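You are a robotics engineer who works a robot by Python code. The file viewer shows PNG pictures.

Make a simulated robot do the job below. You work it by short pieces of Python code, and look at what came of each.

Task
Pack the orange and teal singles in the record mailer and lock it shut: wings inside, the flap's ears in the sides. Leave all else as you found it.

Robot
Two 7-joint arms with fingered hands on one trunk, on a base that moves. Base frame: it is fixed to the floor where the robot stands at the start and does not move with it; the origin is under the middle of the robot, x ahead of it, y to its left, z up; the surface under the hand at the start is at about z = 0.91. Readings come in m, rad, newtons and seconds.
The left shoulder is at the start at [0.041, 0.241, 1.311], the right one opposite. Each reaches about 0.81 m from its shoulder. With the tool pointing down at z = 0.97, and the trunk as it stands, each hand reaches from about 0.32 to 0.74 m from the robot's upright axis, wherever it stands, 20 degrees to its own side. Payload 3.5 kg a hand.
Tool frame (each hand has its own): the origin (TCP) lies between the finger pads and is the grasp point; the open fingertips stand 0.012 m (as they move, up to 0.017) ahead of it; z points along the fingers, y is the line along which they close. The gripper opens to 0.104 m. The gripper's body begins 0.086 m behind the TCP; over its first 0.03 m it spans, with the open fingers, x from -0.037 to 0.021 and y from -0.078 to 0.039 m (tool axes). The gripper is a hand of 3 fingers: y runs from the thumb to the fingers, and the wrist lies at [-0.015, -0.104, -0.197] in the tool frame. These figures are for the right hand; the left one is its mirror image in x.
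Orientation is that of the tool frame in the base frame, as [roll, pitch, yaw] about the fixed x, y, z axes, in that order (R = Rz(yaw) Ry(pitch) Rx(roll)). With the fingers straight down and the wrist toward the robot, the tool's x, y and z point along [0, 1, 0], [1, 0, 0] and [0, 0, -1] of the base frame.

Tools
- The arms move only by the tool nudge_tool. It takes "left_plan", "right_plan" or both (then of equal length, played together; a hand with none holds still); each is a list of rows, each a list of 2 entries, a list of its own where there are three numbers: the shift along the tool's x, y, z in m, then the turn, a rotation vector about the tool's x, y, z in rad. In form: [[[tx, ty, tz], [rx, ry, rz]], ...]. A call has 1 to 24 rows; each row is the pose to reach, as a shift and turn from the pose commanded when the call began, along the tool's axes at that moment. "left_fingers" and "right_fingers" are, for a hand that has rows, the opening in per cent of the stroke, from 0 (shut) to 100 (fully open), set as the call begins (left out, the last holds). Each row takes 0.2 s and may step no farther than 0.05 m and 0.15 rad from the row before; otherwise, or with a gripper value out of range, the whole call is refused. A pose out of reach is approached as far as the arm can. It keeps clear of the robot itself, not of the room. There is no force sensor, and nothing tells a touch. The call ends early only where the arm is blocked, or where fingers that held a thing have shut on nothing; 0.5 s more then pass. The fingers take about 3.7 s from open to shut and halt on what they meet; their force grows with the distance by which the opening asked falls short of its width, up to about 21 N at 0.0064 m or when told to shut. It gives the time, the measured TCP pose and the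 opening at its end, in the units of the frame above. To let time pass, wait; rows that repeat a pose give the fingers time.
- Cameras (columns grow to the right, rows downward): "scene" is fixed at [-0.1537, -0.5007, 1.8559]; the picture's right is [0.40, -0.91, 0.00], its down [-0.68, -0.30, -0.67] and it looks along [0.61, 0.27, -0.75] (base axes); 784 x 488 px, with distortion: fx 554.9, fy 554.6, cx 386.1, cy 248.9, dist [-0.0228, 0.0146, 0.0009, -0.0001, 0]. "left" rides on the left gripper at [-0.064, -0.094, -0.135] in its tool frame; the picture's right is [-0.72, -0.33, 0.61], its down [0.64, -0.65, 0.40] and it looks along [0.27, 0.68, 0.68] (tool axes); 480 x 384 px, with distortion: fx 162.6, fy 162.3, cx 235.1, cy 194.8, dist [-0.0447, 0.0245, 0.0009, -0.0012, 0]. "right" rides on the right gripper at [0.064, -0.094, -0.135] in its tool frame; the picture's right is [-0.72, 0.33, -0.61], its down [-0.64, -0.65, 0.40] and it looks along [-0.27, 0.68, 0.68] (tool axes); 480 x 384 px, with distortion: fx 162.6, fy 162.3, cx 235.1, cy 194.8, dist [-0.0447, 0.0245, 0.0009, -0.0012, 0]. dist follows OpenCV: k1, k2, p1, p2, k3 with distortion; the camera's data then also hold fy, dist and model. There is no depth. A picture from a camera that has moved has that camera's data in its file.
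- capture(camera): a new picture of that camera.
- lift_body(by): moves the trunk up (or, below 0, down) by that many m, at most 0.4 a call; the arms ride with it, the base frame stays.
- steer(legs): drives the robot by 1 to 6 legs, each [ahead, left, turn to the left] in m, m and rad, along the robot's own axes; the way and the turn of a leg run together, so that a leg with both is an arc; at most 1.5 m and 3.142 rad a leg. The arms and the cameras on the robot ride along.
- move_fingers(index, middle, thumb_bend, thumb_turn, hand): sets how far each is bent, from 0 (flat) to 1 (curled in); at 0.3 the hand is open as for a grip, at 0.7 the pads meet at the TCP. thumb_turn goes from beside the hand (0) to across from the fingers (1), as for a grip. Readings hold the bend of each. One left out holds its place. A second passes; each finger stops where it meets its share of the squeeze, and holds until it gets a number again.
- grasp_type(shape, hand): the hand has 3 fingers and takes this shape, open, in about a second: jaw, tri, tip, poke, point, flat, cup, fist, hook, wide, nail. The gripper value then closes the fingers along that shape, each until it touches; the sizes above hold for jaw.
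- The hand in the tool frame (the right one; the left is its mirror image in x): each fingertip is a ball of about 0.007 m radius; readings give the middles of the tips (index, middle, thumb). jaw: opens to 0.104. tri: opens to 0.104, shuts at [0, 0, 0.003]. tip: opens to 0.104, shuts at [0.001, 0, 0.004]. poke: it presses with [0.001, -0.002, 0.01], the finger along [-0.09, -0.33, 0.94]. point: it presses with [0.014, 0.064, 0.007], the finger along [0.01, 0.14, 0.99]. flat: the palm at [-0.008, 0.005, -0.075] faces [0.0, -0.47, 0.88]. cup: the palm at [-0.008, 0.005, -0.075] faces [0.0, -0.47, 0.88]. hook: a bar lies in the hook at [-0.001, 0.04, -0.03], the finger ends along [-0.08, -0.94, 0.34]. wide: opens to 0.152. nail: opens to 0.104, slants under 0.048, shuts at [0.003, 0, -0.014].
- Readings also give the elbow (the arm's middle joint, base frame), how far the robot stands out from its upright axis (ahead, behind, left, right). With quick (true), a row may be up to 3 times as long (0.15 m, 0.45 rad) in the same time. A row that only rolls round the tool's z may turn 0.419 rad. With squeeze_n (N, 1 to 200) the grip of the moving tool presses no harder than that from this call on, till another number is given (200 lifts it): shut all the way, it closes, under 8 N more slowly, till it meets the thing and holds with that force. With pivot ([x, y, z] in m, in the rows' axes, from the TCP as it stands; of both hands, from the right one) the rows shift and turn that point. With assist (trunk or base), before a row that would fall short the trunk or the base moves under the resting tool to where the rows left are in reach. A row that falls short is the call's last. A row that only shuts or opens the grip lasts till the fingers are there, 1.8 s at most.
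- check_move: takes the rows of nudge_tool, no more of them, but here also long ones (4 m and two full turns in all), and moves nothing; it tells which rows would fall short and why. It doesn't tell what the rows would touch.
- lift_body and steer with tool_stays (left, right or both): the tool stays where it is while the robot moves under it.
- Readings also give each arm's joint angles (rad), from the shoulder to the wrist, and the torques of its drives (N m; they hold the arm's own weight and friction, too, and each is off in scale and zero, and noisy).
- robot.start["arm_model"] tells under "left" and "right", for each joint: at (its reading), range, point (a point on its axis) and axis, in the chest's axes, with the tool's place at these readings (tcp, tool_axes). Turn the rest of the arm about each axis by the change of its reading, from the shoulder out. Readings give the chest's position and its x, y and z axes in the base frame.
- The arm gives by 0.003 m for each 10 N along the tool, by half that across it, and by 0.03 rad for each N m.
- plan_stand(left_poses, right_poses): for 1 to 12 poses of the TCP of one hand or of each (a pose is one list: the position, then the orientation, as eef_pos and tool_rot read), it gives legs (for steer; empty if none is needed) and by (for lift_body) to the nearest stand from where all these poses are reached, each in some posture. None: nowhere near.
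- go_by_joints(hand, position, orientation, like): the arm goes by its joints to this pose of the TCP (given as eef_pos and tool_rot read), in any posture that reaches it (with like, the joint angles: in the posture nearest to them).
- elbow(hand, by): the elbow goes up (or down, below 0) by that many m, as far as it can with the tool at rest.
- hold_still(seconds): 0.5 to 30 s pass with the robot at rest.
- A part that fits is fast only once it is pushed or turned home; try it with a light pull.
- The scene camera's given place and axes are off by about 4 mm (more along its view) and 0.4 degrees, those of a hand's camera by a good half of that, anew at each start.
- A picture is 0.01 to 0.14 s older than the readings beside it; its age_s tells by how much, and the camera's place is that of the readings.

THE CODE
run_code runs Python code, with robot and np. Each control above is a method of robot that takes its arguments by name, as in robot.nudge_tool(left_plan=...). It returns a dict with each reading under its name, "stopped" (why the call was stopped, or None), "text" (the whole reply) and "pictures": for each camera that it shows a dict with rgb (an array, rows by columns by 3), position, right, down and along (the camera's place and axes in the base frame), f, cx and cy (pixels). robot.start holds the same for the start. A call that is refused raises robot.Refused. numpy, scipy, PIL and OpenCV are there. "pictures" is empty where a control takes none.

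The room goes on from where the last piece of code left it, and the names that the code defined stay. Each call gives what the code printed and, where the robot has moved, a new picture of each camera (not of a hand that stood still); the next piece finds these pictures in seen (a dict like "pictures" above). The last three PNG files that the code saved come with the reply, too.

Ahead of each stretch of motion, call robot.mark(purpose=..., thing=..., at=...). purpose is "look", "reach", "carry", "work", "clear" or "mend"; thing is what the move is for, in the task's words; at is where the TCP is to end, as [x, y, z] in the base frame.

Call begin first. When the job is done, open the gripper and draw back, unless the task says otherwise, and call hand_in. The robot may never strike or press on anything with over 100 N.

Request:
begin()

```text
The code runs in /workdir/runs/start0.
clock: 0.0
left_eef_pos: [0.3382, 0.3554, 1.0544]
left_tool_rot: [-3.141, 0.001, 1.57]
left_width: 0.1036
left_shape: jaw
left_bend: [0.3, 0.3, 0.3, 0.97]
left_fingertips: [[-0.0052, 0.0579, 0.0033], [0.0113, 0.058, 0.0036], [-0.0007, -0.0594, 0.0024]]
left_joint angles: [-0.195, 0.768, 0.414, 2.498, 0.791, -1.602, 0.393]
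left_joint torques: [3.66, 6.55, 3.2, 1.5, -0.14, 0.35, 0.13]
left_elbow: [0.0154, 0.4581, 1.1043]
right_eef_pos: [0.5106, 0.0051, 1.1318]
right_tool_rot: [3.14, 0.0, 1.572]
right_width: 0.1034
right_shape: jaw
right_bend: [0.3, 0.3, 0.3, 0.97]
right_fingertips: [[0.0064, 0.0584, 0.0035], [-0.0105, 0.0592, 0.0042], [0.0, -0.0585, 0.0026]]
right_joint angles: [1.618, 0.225, -1.496, 1.665, 0.929, -1.55, 1.422]
right_joint torques: [14.1, -0.71, 5.7, 0.13, -0.54, 0.17, -0.07]
right_elbow: [0.3403, -0.2804, 1.3066]
trunk travel left (down, up): [-0.406, 0.348]
robot x, y, heading: [-0.002, -0.0036, -0.002]
stands out: [0.587, 0.24, 0.534, 0.335]
chest position: [0.0213, -0.0, 1.3114]
chest axes: [[0.9983, 0.0, -0.0585], [0.0, 1.0, 0.0], [0.0585, 0.0, 0.9983]]
at 0 s; pictures: scene, right, left
```

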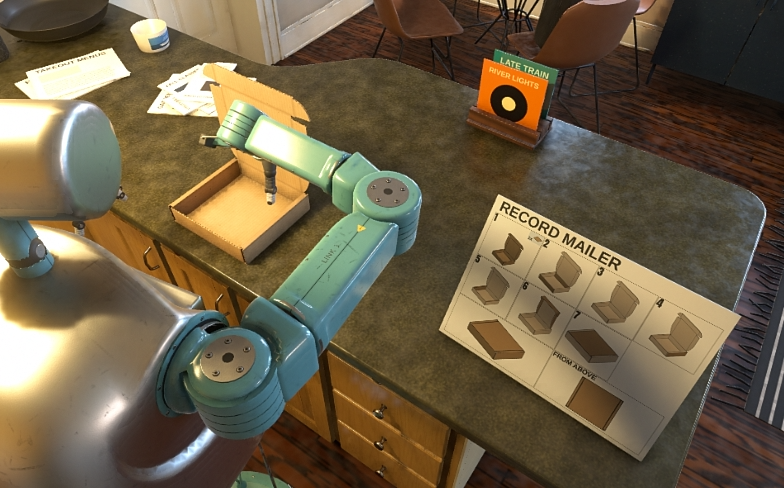

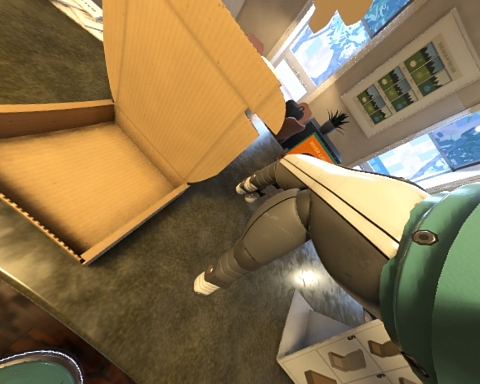

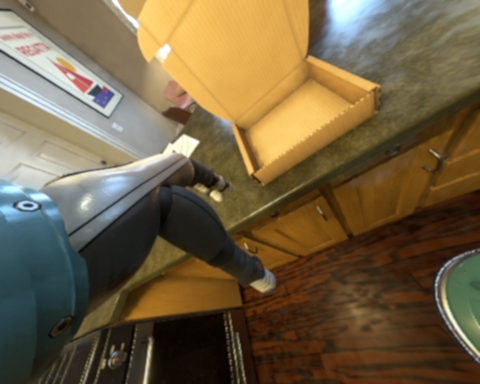

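```python
from PIL import Image
import cv2
S=robot.start
print(S.keys())
print(S['arm_model'])
P=S['pictures']
for k,v in P.items(): print(k,{a:b for a,b in v.items() if a!='rgb'})
def crop(p,box,s,name):
    im=Image.fromarray(p['rgb'] if isinstance(p,dict) else p).crop(box)
    im=im.resize((int(im.width*s),int(im.height*s)),Image.LANCZOS); im.save(name)
crop(P['scene'],(430,180,750,470),4,'a.png')
crop(P['scene'],(150,50,350,280),5,'b.png')
crop(P['scene'],(450,35,580,165),7,'c.png')
```

```text
dict_keys(['stopped', 'text', 'clock', 'left_eef_pos', 'left_tool_rot', 'left_width', 'left_shape', 'left_bend', 'left_fingertips', 'left_joint angles', 'left_joint torques', 'left_elbow', 'right_eef_pos', 'right_tool_rot', 'right_width', 'right_shape', 'right_bend', 'right_fingertips', 'right_joint angles', 'right_joint torques', 'right_elbow', 'trunk travel left (down, up)', 'robot x, y, heading', 'stands out', 'chest position', 'chest axes', 'pictures', 'arm_model'])
{'left': {'at': [-0.19513, 0.76812, 0.41347, 2.49757, 0.79046, -1.60239, 0.39235], 'range': [[-1.15192, 2.96706], [-0.40143, 2.56563], [-2.56563, 2.56563], [0.03491, 2.51327], [-2.86234, 2.86234], [-2.00713, 2.00713], [-3.00197, 3.00197]], 'point': [[0.02, 0.1735, 0.0], [0.02, 0.2405, 0.0], [0.0074, 0.3034, -0.0638], [0.0053, 0.4584, -0.21], [0.0857, 0.443, -0.1646], [0.2151, 0.3706, -0.0468], [0.2507, 0.3706, -0.0887]], 'axis': [[0.0, -1.0, 0.0], [0.981, 0.0, -0.1939], [0.1395, -0.6948, 0.7055], [0.2707, -0.6586, -0.7021], [-0.6834, 0.3821, -0.622], [-0.2914, -0.924, -0.2475], [-0.6475, 0.0, 0.7621]], 'slides': [False, False, False, False, False, False, False], 'tcp': [0.3308, 0.3555, -0.2376], 'tool_axes': [[0.0, 1.0, -0.0001], [0.9983, 0.0, 0.0584], [0.0584, -0.0001, -0.9983]]}, 'right': {'at': [1.61862, 0.22515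, -1.49627, 1.66435, 0.92799, -1.55038, 1.42175], 'range': [[-1.15192, 2.96706], [-0.40143, 2.56563], [-2.56563, 2.56563], [0.03491, 2.51327], [-2.86234, 2.86234], [-2.00713, 2.00713], [-3.00197, 3.00197]], 'point': [[0.02, -0.1735, 0.0], [0.02, -0.2405, 0.0], [0.1081, -0.2607, 0.0042], [0.3199, -0.2799, 0.0165], [0.3597, -0.1956, 0.0252], [0.3837, -0.0084, 0.0404], [0.4193, -0.0085, -0.0016]], 'axis': [[0.0, -1.0, 0.0], [0.0477, 0.0, -0.9989], [0.9737, -0.2232, 0.0465], [-0.0642, -0.0725, 0.9953], [0.1268, 0.9887, 0.0802], [0.7538, -0.1487, 0.6401], [0.6472, -0.0005, -0.7623]], 'slides': [False, False, False, False, False, False, False], 'tcp': [0.4994, 0.0065, -0.1505], 'tool_axes': [[0.0005, 1.0, -0.0003], [0.9983, -0.0005, 0.0581], [0.0581, -0.0003, -0.9983]]}}
scene {'position': array([-0.1537, -0.5007,  1.8559]), 'right': array([ 0.4039, -0.9148,  0.    ]), 'down': array([-0.6831, -0.3016, -0.6652]), 'along': array([ 0.6085,  0.2687, -0.7467]), 'f': 554.9, 'cx': 386.1, 'cy': 248.9, 'fy': 554.6, 'dist': array([-0.0228,  0.0146,  0.0009, -0.0001,  0.    ]), 'model': 'radial', 'age_s': 0.087}
right {'position': array([0.4171, 0.0703, 1.2675]), 'right': array([ 0.3254, -0.7196,  0.6134]), 'down': array([-0.6541, -0.6398, -0.4036]), 'along': array([ 0.6829, -0.27  , -0.6789]), 'f': 162.6, 'cx': 235.1, 'cy': 194.8, 'fy': 162.3, 'dist': array([-0.0447,  0.0245,  0.0009, -0.0012,  0.    ]), 'model': 'radial', 'age_s': 0.035}
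left {'position': array([0.2432, 0.2918, 1.192 ]), 'right': array([-0.3262, -0.7187, -0.6141]), 'down': array([-0.6514,  0.6417, -0.4049]), 'along': array([ 0.685 ,  0.268 , -0.6774]), 'f': 162.6, 'cx': 235.1, 'cy': 194.8, 'fy': 162.3, 'dist': array([-0.0447,  0.0245,  0.0009, -0.0012,  0.    ]), 'model': 'radial', 'age_s': 0.038}
at 0 s; pictures: a.png, b.png, c.png
```

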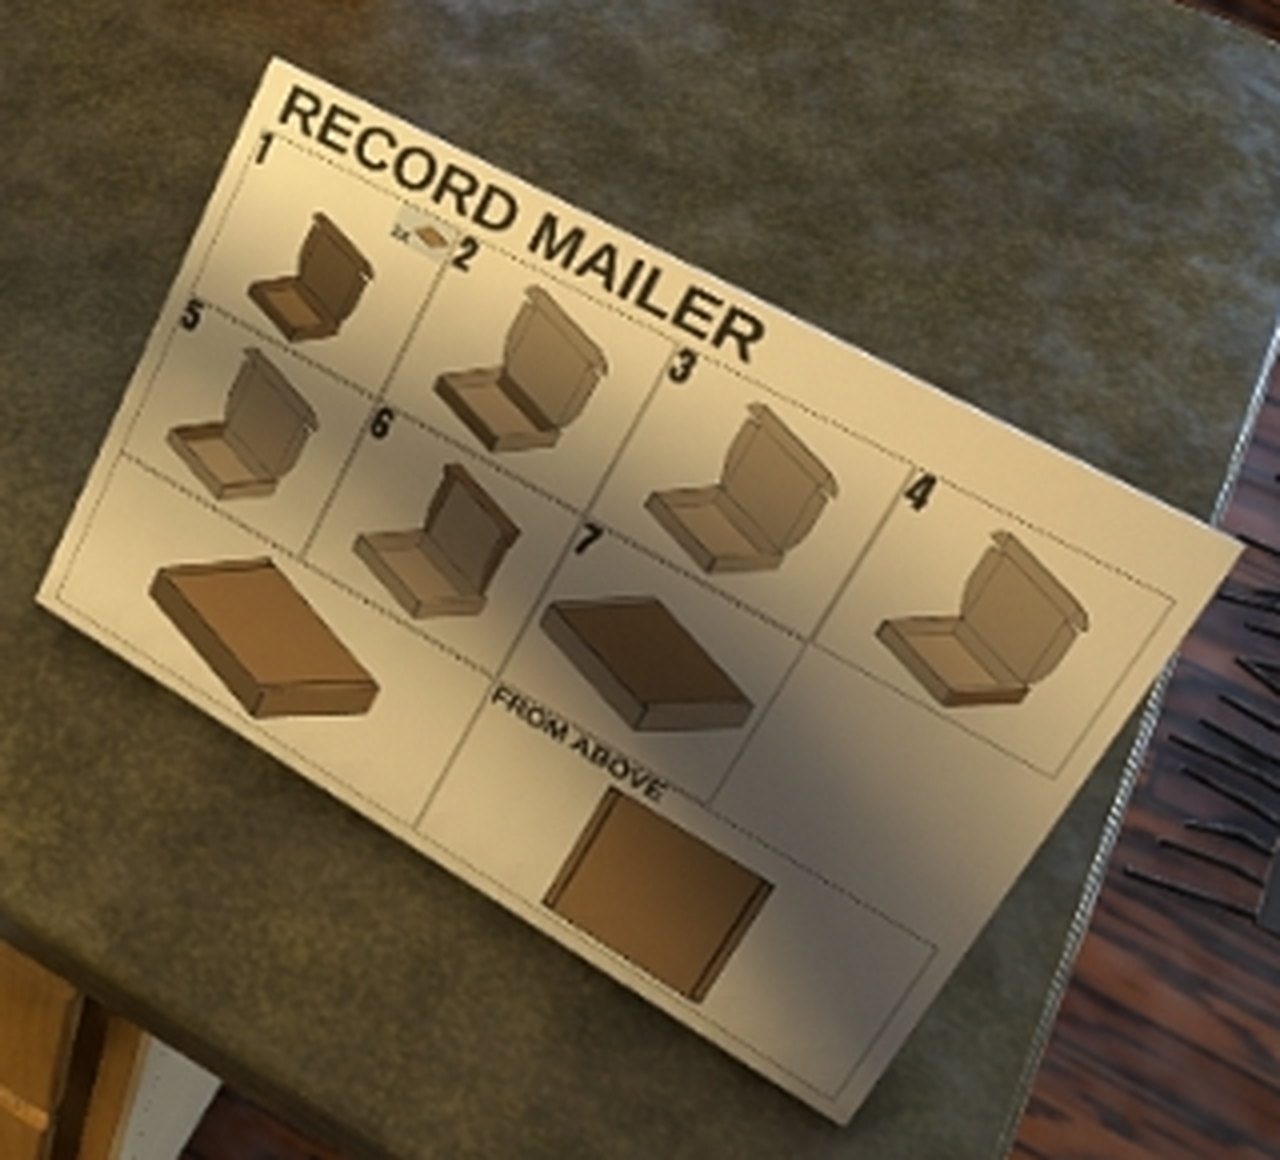

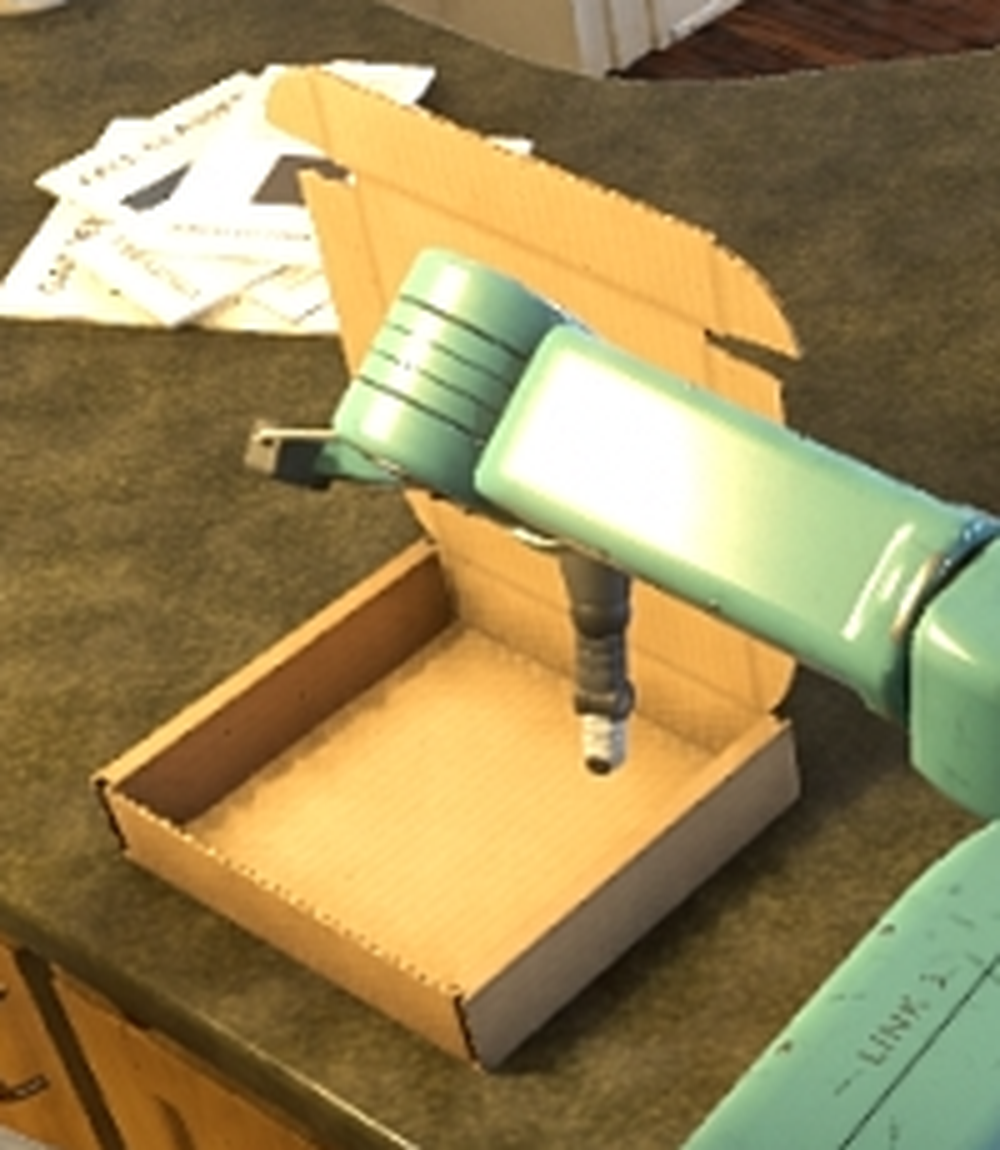

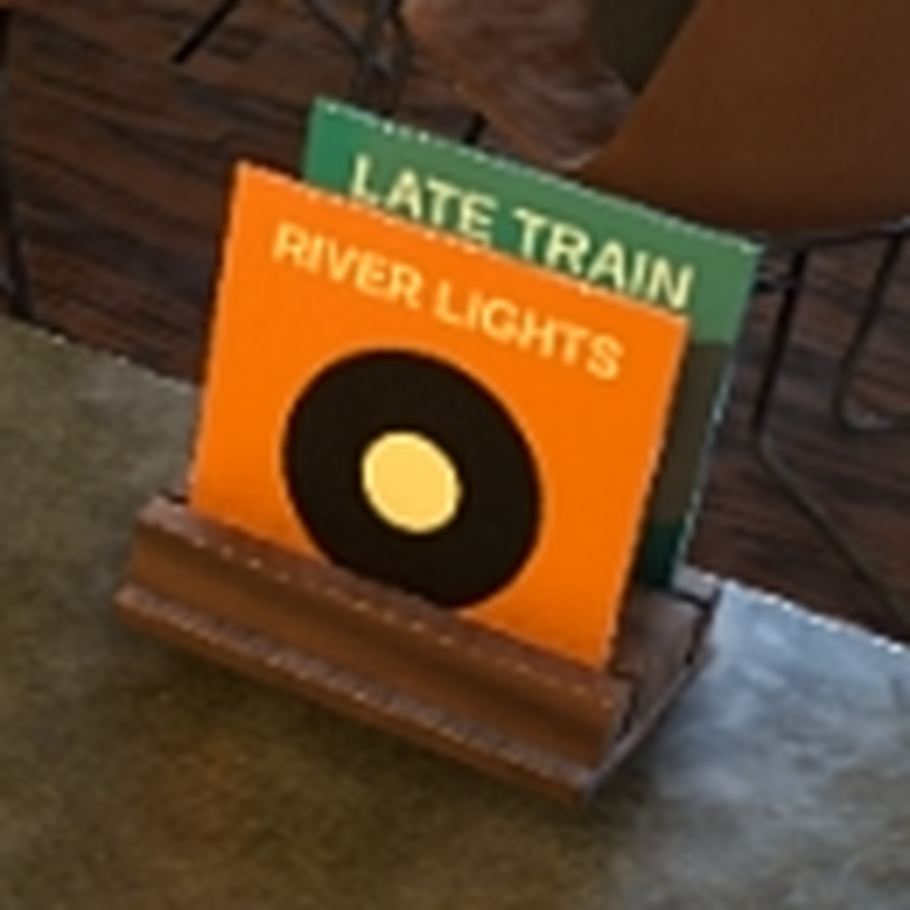

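```python
def avg(cam,n=6):
    ps=[robot.capture(camera=cam)['pictures'][cam] for i in range(n)]
    p=dict(ps[-1]); p['rgb']=np.mean([q['rgb'].astype(float) for q in ps],0).round().astype(np.uint8); return p
sc0=avg('scene'); r0=avg('right'); l0=avg('left')
src=np.float32([[430+275/4,180+57/4],[430+1244/4,180+546/4],[430+845/4,180+1127/4],[430+37/4,180+600/4]])
H=cv2.getPerspectiveTransform(src,np.float32([[0,0],[1500,0],[1500,1100],[0,1100]]))
Image.fromarray(cv2.warpPerspective(sc0['rgb'],H,(1500,1100),flags=cv2.INTER_CUBIC)).save('a.png')
crop(r0,(0,0,320,290),4,'b.png')
crop(l0,(120,0,400,210),5,'c.png')
```

```text
at 0 s; pictures: a.png, b.png, c.png
```

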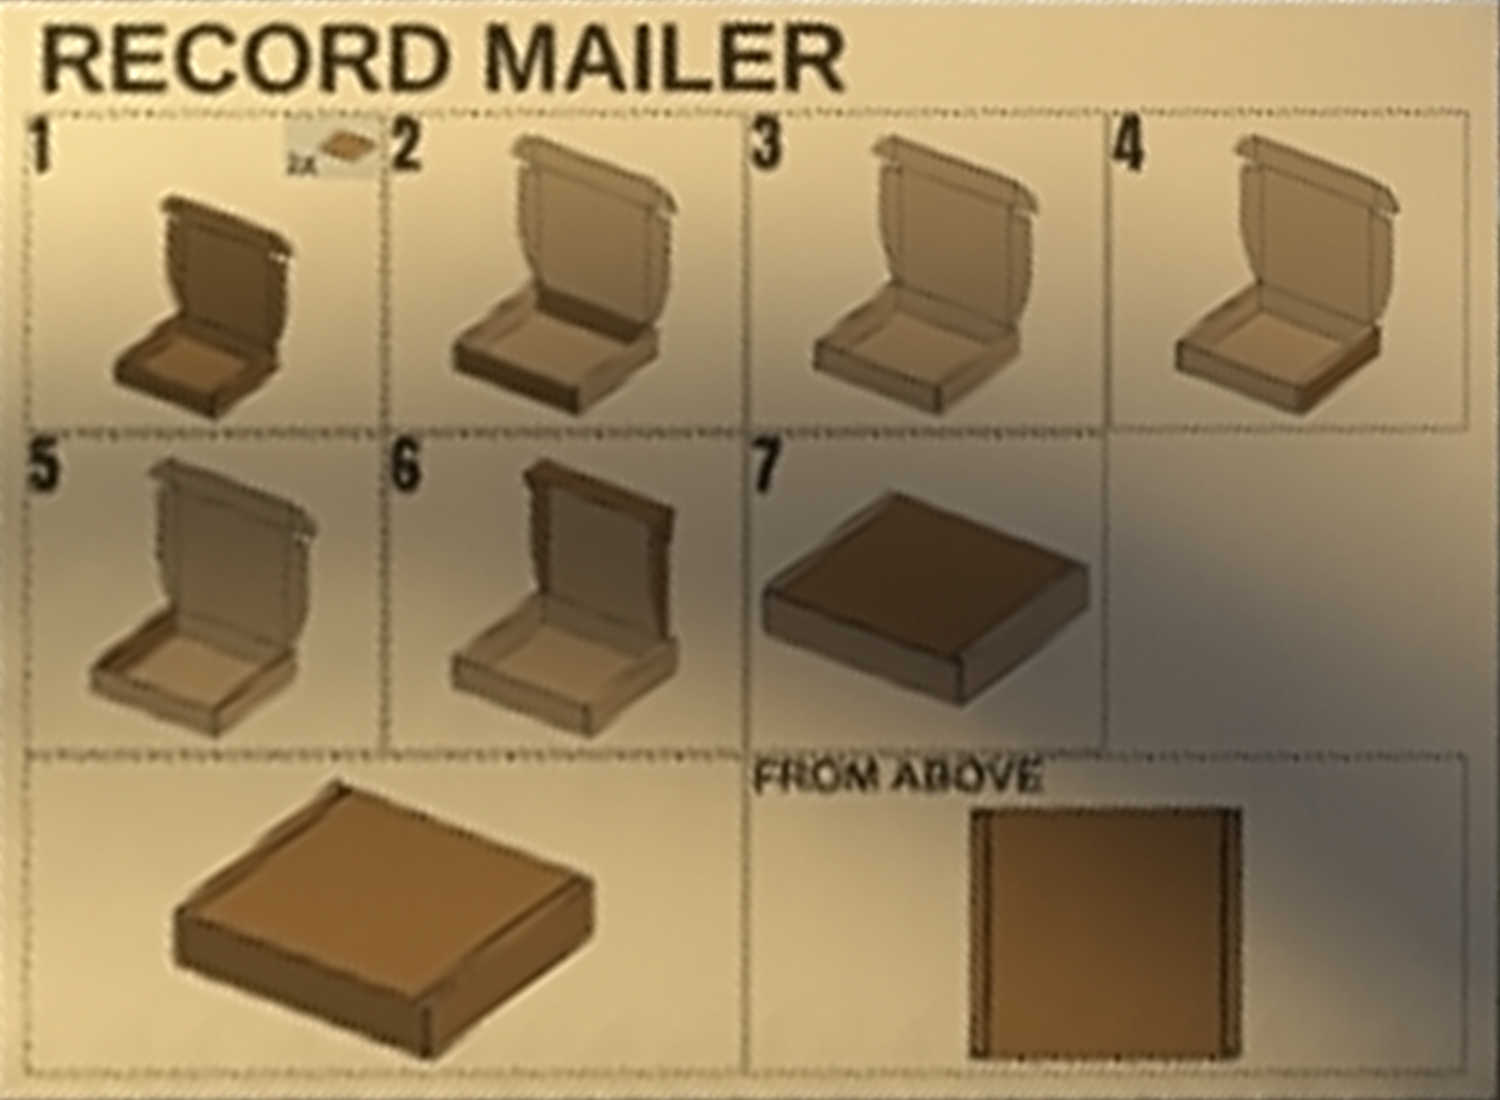

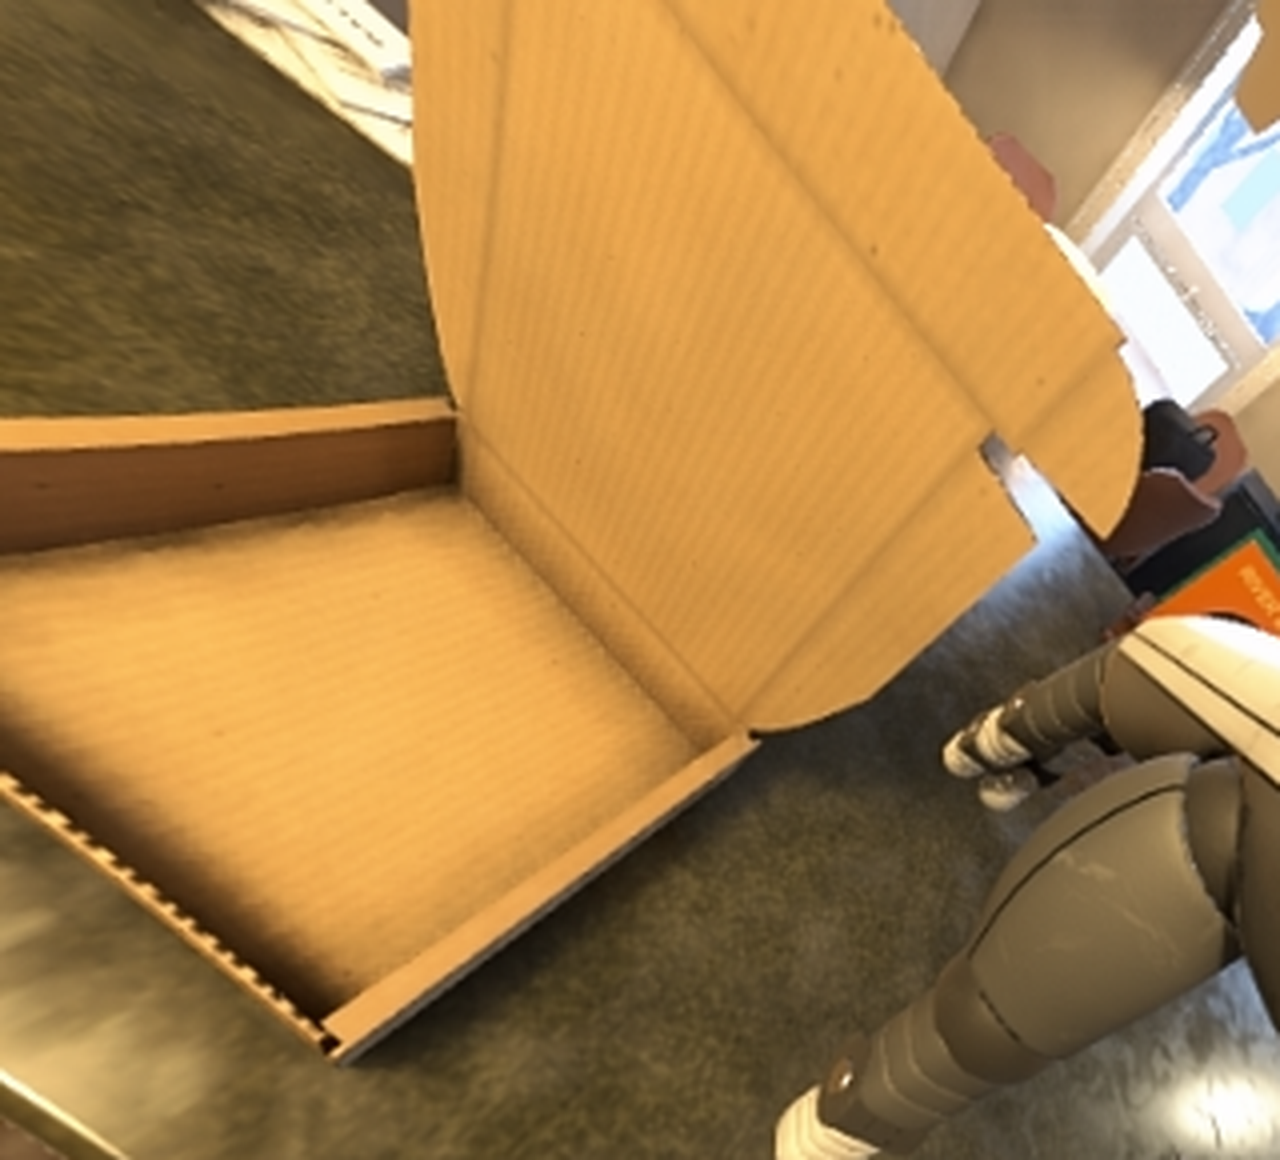

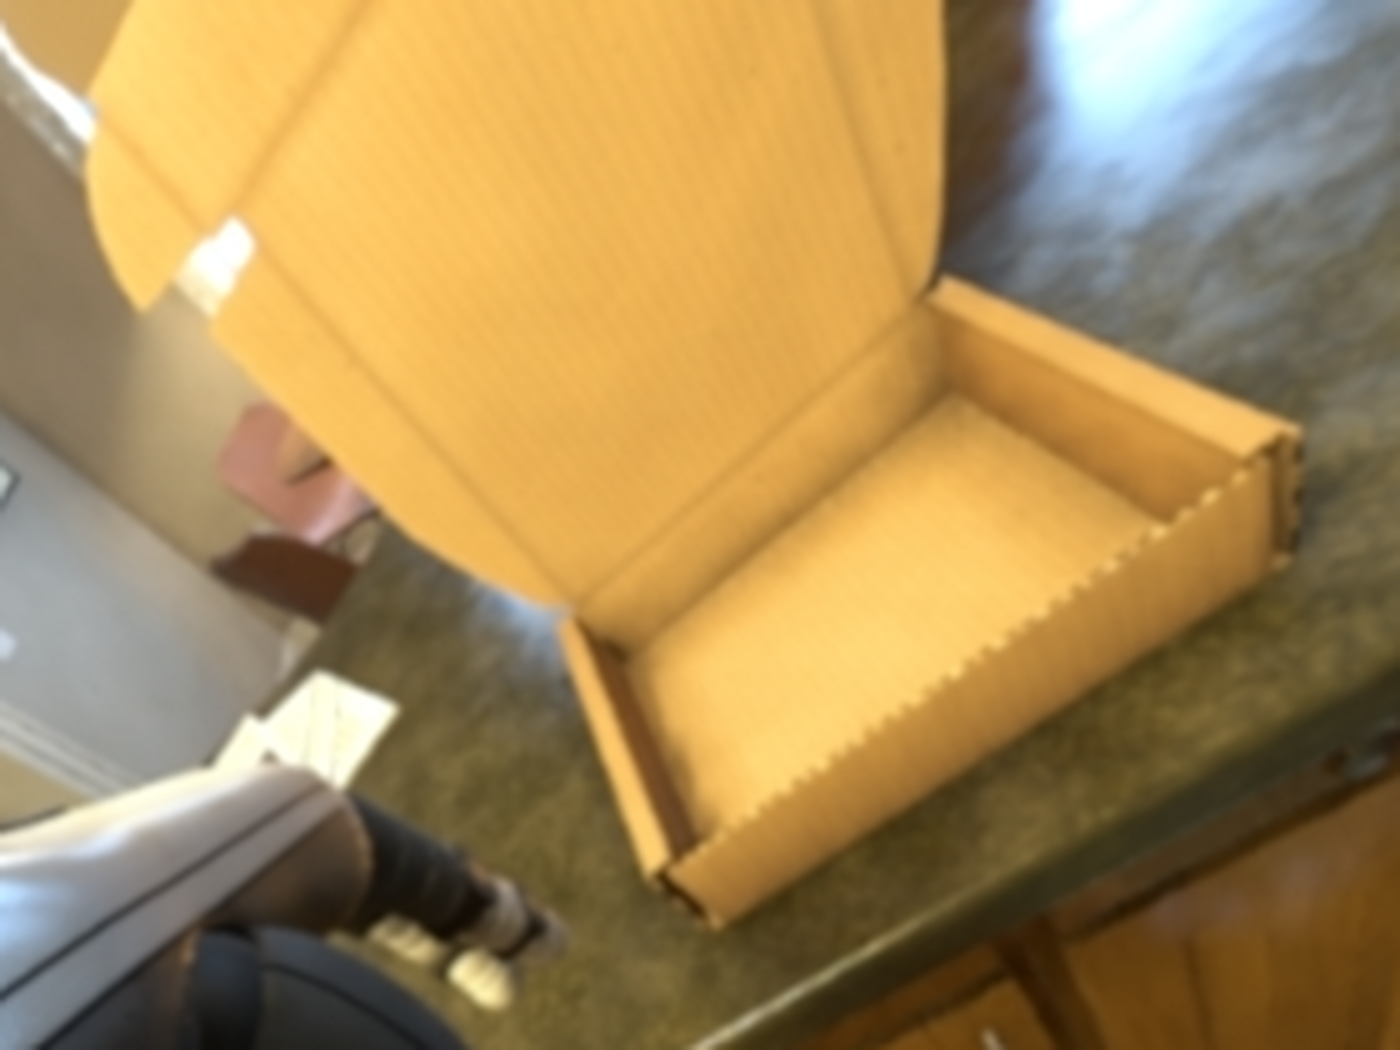

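```python
from scipy.spatial.transform import Rotation as Rot, Slerp
from scipy.optimize import least_squares
np.set_printoptions(precision=4,suppress=True,linewidth=160)
def K(p): return np.array([[p['f'],0,p['cx']],[0,p['fy'],p['cy']],[0,0,1.]])
def CR(p):
    M=np.array([p['right'],p['down'],p['along']]).T
    u,s,vt=np.linalg.svd(M); return u@vt
def ray(p,uv):
    x=cv2.undistortPointsIter(np.array([[uv]],float),K(p),np.array(p['dist'],float),None,None,(3,100,1e-9))[0,0]
    d=CR(p)@np.array([x[0],x[1],1]); return np.array(p['position']),d/np.linalg.norm(d)
def proj(p,X):
    X=np.atleast_2d(np.array(X,float)); c=(X-p['position'])@CR(p)
    return cv2.projectPoints(c,np.zeros(3),np.zeros(3),K(p),np.array(p['dist'],float))[0][:,0]
def onz(p,uv,z):
    o,d=ray(p,uv); return o+d*(z-o[2])/d[2]
def tri(*obs):
    A=np.zeros((3,3));b=np.zeros(3);rs=[]
    for p,uv in obs:
        o,d=ray(p,uv);M=np.eye(3)-np.outer(d,d);A+=M;b+=M@o;rs.append((o,M))
    X=np.linalg.solve(A,b);return X,np.array([np.linalg.norm(M@(X-o)) for o,M in rs])
def cc(off,s): return lambda u,v:(off[0]+u/s-0.5,off[1]+v/s-0.5)
s_=cc((150,50),5);r_=cc((0,0),4);l_=cc((120,0),5)
obs0={'FLt':dict(s=(92,778),l=(648,880)),
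'FRt':dict(s=(472,1008),r=(337,1060),l=(1300,428)),
'FRb':dict(s=(490,1068),l=(1292,556)),
'BRt':dict(s=(792,722),r=(760,742),l=(945,277)),
'BLt':dict(s=(425,538),r=(447,398),l=(560,625)),
'crL':dict(s=(352,172),l=(235,215)),
'crR':dict(s=(705,330),r=(993,430)),
'earR':dict(s=(800,357),r=(1105,540)),
'wingR':dict(s=(780,380),r=(1035,541)),
'wingL':dict(s=(300,172),l=(213,325)),
'topR':dict(s=(716,232),r=(1127,342)),
'topL':dict(s=(312,66),l=(90,95)),
'earL':dict(s=(268,120),l=(143,312))}
cm={'s':(sc0,s_),'r':(r0,r_),'l':(l0,l_)}
for k,o in obs0.items():
    print(k,*tri(*[(cm[c][0],cm[c][1](*uv)) for c,uv in o.items()]))
c_=cc((450,35),7)
for n,uv in dict(standFL=(115,605),standFR=(585,800),standBR=(715,655)).items(): print(n,onz(sc0,c_(*uv),0.91))
for z in (1.09,1.10,1.11):
  for n,uv in dict(oL=(238,162),oR=(689,318),tL=(316,98),tR=(762,245)).items(): print(z,n,onz(sc0,c_(*uv),z))
for uv in [(110,213),(330,345),(450,425),(555,118),(440,75),(740,185),(765,215),(680,480),(439,330),(641,461)]: print(uv,onz(sc0,uv,0.91))
```

```text
FLt [0.4896 0.3356 0.9658] [0.0021 0.0021]
FRt [0.4391 0.0966 0.9679] [0.0031 0.0034 0.0013]
FRb [0.4437 0.0983 0.9203] [0.0025 0.0025]
BRt [0.6514 0.0584 0.9675] [0.003  0.0044 0.0019]
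BLt [0.6946 0.2934 0.9671] [0.0043 0.0042 0.    ]
crL [0.6959 0.2791 1.1832] [0.001 0.001]
crR [0.6603 0.0766 1.1758] [0.0017 0.0017]
earR [0.6477 0.0232 1.1847] [0.0023 0.0023]
wingR [0.6545 0.0389 1.1633] [0.0032 0.0032]
wingL [0.7024 0.3151 1.1702] [0.0004 0.0004]
topR [0.6616 0.0643 1.225 ] [0.0022 0.0022]
topL [0.6995 0.2902 1.2307] [0.0012 0.0012]
earL [0.7081 0.3316 1.19  ] [0.001 0.001]
standFL [ 1.1622 -0.1711  0.91  ]
standFR [ 1.1142 -0.3793  0.91  ]
standBR [ 1.2289 -0.405   0.91  ]
1.09 oL [ 1.2053 -0.1863  1.09  ]
1.09 oR [ 1.1662 -0.3694  1.09  ]
1.09 tL [ 1.2649 -0.1999  1.09  ]
1.09 tR [ 1.2277 -0.3831  1.09  ]
1.1 oL [ 1.1876 -0.1905  1.1   ]
1.1 oR [ 1.149  -0.3712  1.1   ]
1.1 tL [ 1.2464 -0.2038  1.1   ]
1.1 tR [ 1.2096 -0.3847  1.1   ]
1.11 oL [ 1.1698 -0.1946  1.11  ]
1.11 oR [ 1.1318 -0.3729  1.11  ]
1.11 tL [ 1.2279 -0.2077  1.11  ]
1.11 tR [ 1.1916 -0.3862  1.11  ]
(110, 213) [0.4531 0.5023 0.91  ]
(330, 345) [ 0.3393 -0.1617  0.91  ]
(450, 425) [ 0.2785 -0.4343  0.91  ]
(555, 118) [ 1.2816 -0.4032  0.91  ]
(440, 75) [ 1.3647 -0.0177  0.91  ]
(740, 185) [ 1.1856 -0.9021  0.91  ]
(765, 215) [ 1.0918 -0.9596  0.91  ]
(680, 480) [ 0.3422 -0.8195  0.91  ]
(439, 330) [ 0.4595 -0.3468  0.91  ]
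(641, 461) [ 0.3489 -0.7554  0.91  ]
at 0 s; pictures: none, as the robot has not moved
```

```python
print(tri((sc0,c_(238,162)),(r0,r_(1255,543))))
print(tri((sc0,c_(316,98)),(r0,r_(1258,530))))
def rpy(R): return Rot.from_matrix(R).as_euler('xyz')
def Rm(r): return Rot.from_euler('xyz',r).as_matrix()
def Rx(a): return Rot.from_rotvec([np.radians(a),0,0]).as_matrix()
def Ry(a): return Rot.from_rotvec([0,np.radians(a),0]).as_matrix()
def Rz(a): return Rot.from_rotvec([0,0,np.radians(a)]).as_matrix()
D=np.array([[0,1,0],[1,0,0],[0,0,-1.]]).T
for name,R in [('down',Rz(-11)@D),('tilt30',Rz(-11)@Ry(-30)@D),('tilt60',Rz(-11)@Ry(-60)@D),('rev',Rz(169)@D)]:
    try:
        r=robot.plan_stand(right_poses=[[1.17,-0.28,1.08,*rpy(R)]])
        print(name,r['text'] if r else r)
    except Exception as e: print(name,e)
for uv in [(570,125),(598,135),(548,95),(372,57),(455,80),(645,85),(783,128),(750,215),(783,255),(280,62),(640,75)]: print(uv,onz(sc0,uv,0.0))
crop(sc0,(0,0,784,488),2,'a.png')
```

```text
(array([ 1.1698, -0.1948,  1.1095]), array([0.0006, 0.0006]))
(array([ 1.2339, -0.2065,  1.1065]), array([0.0003, 0.0003]))
down legs: None
by: None
tilt30 legs: None
by: None
tilt60 legs: None
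by: None
rev legs: None
by: None
(570, 125) [ 2.6301 -0.4012  0.    ]
(598, 135) [ 2.6007 -0.5613  0.    ]
(548, 95) [ 2.879  -0.2204  0.    ]
(372, 57) [2.8525 0.9269 0.    ]
(455, 80) [2.8087 0.3424 0.    ]
(645, 85) [ 3.2338 -0.7412  0.    ]
(783, 128) [ 3.0955 -1.5059  0.    ]
(750, 215) [ 2.2606 -1.3349 -0.    ]
(783, 255) [ 2.0438 -1.4713  0.    ]
(280, 62) [2.558 1.443 0.   ]
(640, 75) [ 3.3404 -0.699   0.    ]
at 0 s; pictures: scene, a.png
```

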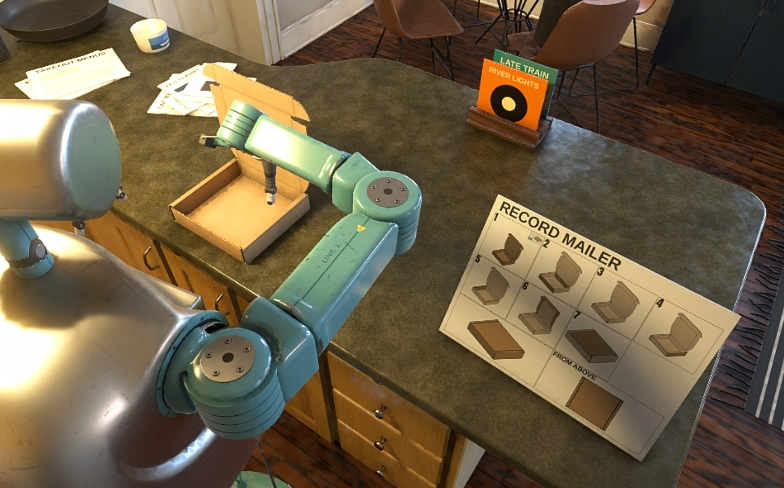

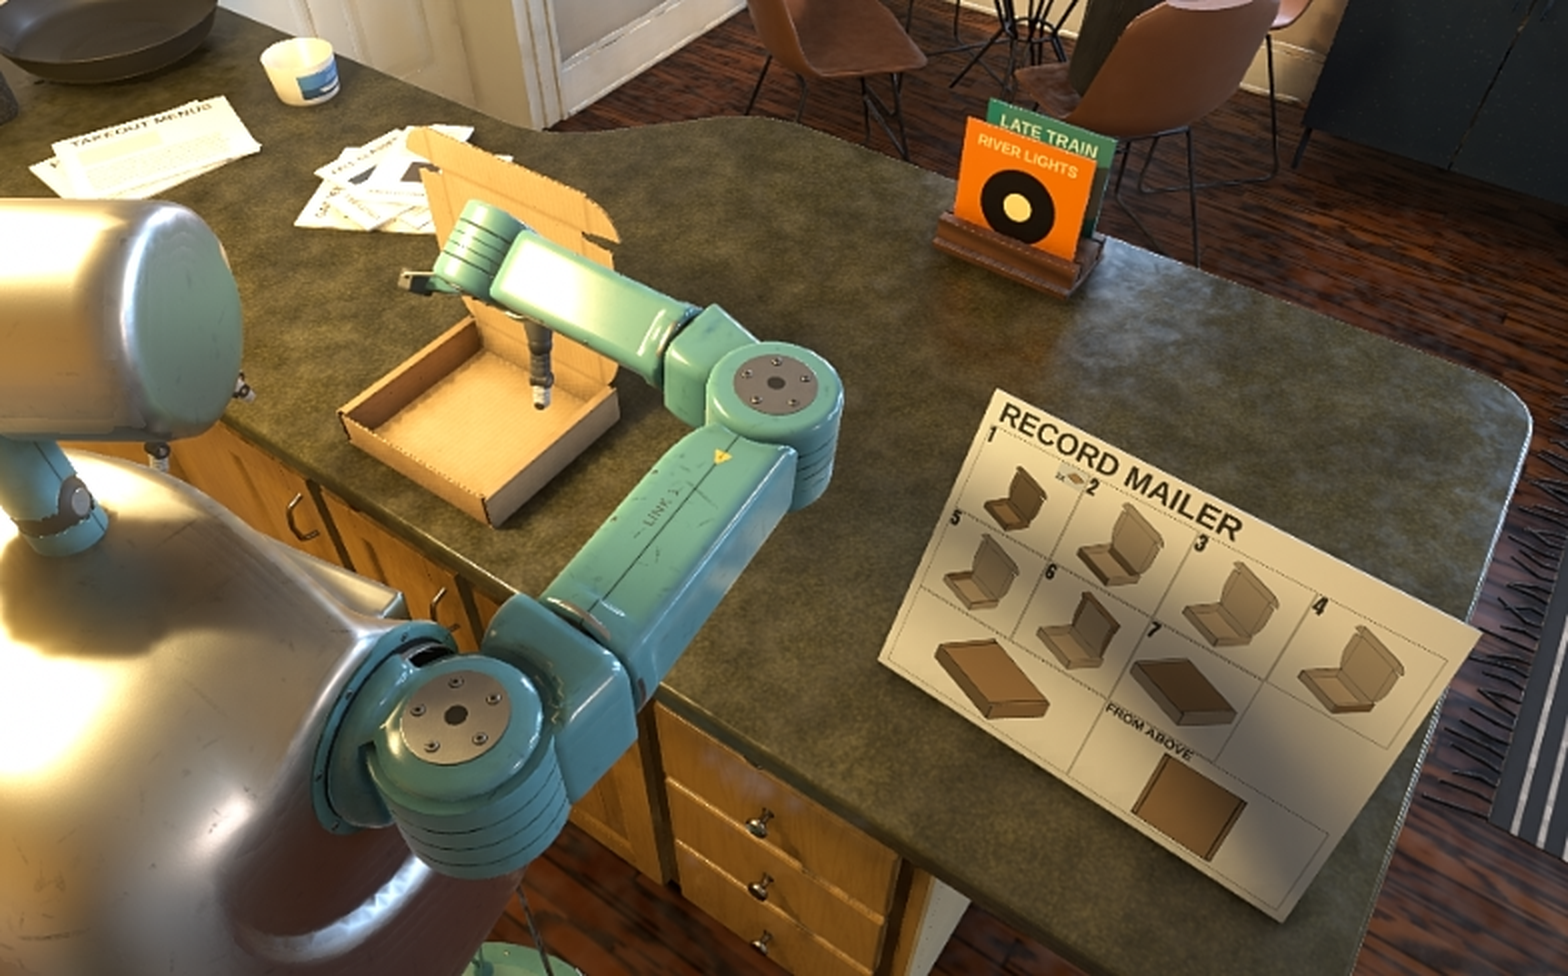

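```python
import time
for name,p,R in [('horiz',[1.17,-0.28,1.08],Rz(-11)@Ry(-90)@D),('down.9',[0.9,-0.28,1.08],Rz(-11)@D),('t45 1.0',[1.0,-0.28,1.08],Rz(-11)@Ry(-45)@D),('t45 .9',[0.9,-0.28,1.08],Rz(-11)@Ry(-45)@D),('t45 1.1',[1.1,-0.28,1.08],Rz(-11)@Ry(-45)@D),
  ('end',[1.14,-0.36,1.05],Rz(79)@Ry(-50)@D),('far',[1.2,-0.29,1.08],Rz(169)@Ry(-30)@D)]:
    t=time.time()
    try:
        r=robot.plan_stand(right_poses=[[*p,*rpy(R)]])
        print(name,r['text'] if r else r,time.time()-t)
    except Exception as e: print(name,e)
r=robot.check_move(right_plan=[[[-0.28,0.64,0.03],[0.7,0,0]]]);print(r['text'])
def unwarp(p,fwd,up=(0,0,1),f=400,size=(1200,900),name=None):
    fwd=np.array(fwd,float);fwd/=np.linalg.norm(fwd);r=np.cross(fwd,up);r/=np.linalg.norm(r);d=np.cross(fwd,r)
    V=np.array([r,d,fwd]).T;w,h=size
    u,v=np.meshgrid((np.arange(w)-w/2)/f,(np.arange(h)-h/2)/f)
    c=np.stack([u,v,np.ones_like(u)],-1)@V.T@CR(p)
    ok=c[...,2]>0.3;x=c[...,0]/np.maximum(c[...,2],.3);y=c[...,1]/np.maximum(c[...,2],.3)
    k1,k2,p1,p2,_=p['dist'];r2=x*x+y*y;g=1+k1*r2+k2*r2*r2
    xd=x*g+2*p1*x*y+p2*(r2+2*x*x);yd=y*g+p1*(r2+2*y*y)+2*p2*x*y
    mx=np.where(ok,p['f']*xd+p['cx'],-9).astype(np.float32);my=(p['fy']*yd+p['cy']).astype(np.float32)
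    im=cv2.remap(p['rgb'],mx,my,cv2.INTER_CUBIC)
    q=dict(rgb=im,position=np.array(p['position']),right=r,down=d,along=fwd,f=f,fy=f,cx=w/2,cy=h/2,dist=np.zeros(5))
    if name: Image.fromarray(im).save(name)
    return q
crop(r0,(0,0,480,384),3,'a.png');crop(l0,(0,0,480,384),3,'b.png')
```

```text
horiz legs: None
by: None 0.5640718936920166
down.9 legs: [[0.15, -0.075, 0.0], [0.0, 0.0, 0.524]]
by: -0.1 0.5653924942016602
t45 1.0 legs: [[0.15, -0.075, 0.0], [0.0, 0.0, 0.524]]
by: -0.1 0.5718121528625488
t45 .9 legs: [[0.15, 0.0, 0.0], [0.0, 0.0, 0.262]]
by: 0.0 0.6576447486877441
t45 1.1 legs: [[0.15, -0.075, 0.0], [0.0, 0.0, 1.047]]
by: -0.1 0.5571088790893555
end legs: [[0.675, -0.975, 0.0], [0.0, 0.0, 1.571]]
by: 0.0 0.5648882389068604
far legs: None
by: None 0.4338798522949219
right hand would fall short: row 1 (row 1: the arm is stretched; short by 0.526 m and 0.541 rad; no clear posture reaches the last pose from here; with assist the robot looks for a place from which the rows are in reach)
right fingertips at the last pose, as now bent (base frame): [[1.193, -0.268, 1.062], [1.193, -0.285, 1.061], [1.104, -0.274, 1.139]]
at 0 s; pictures: scene, a.png, b.png
```

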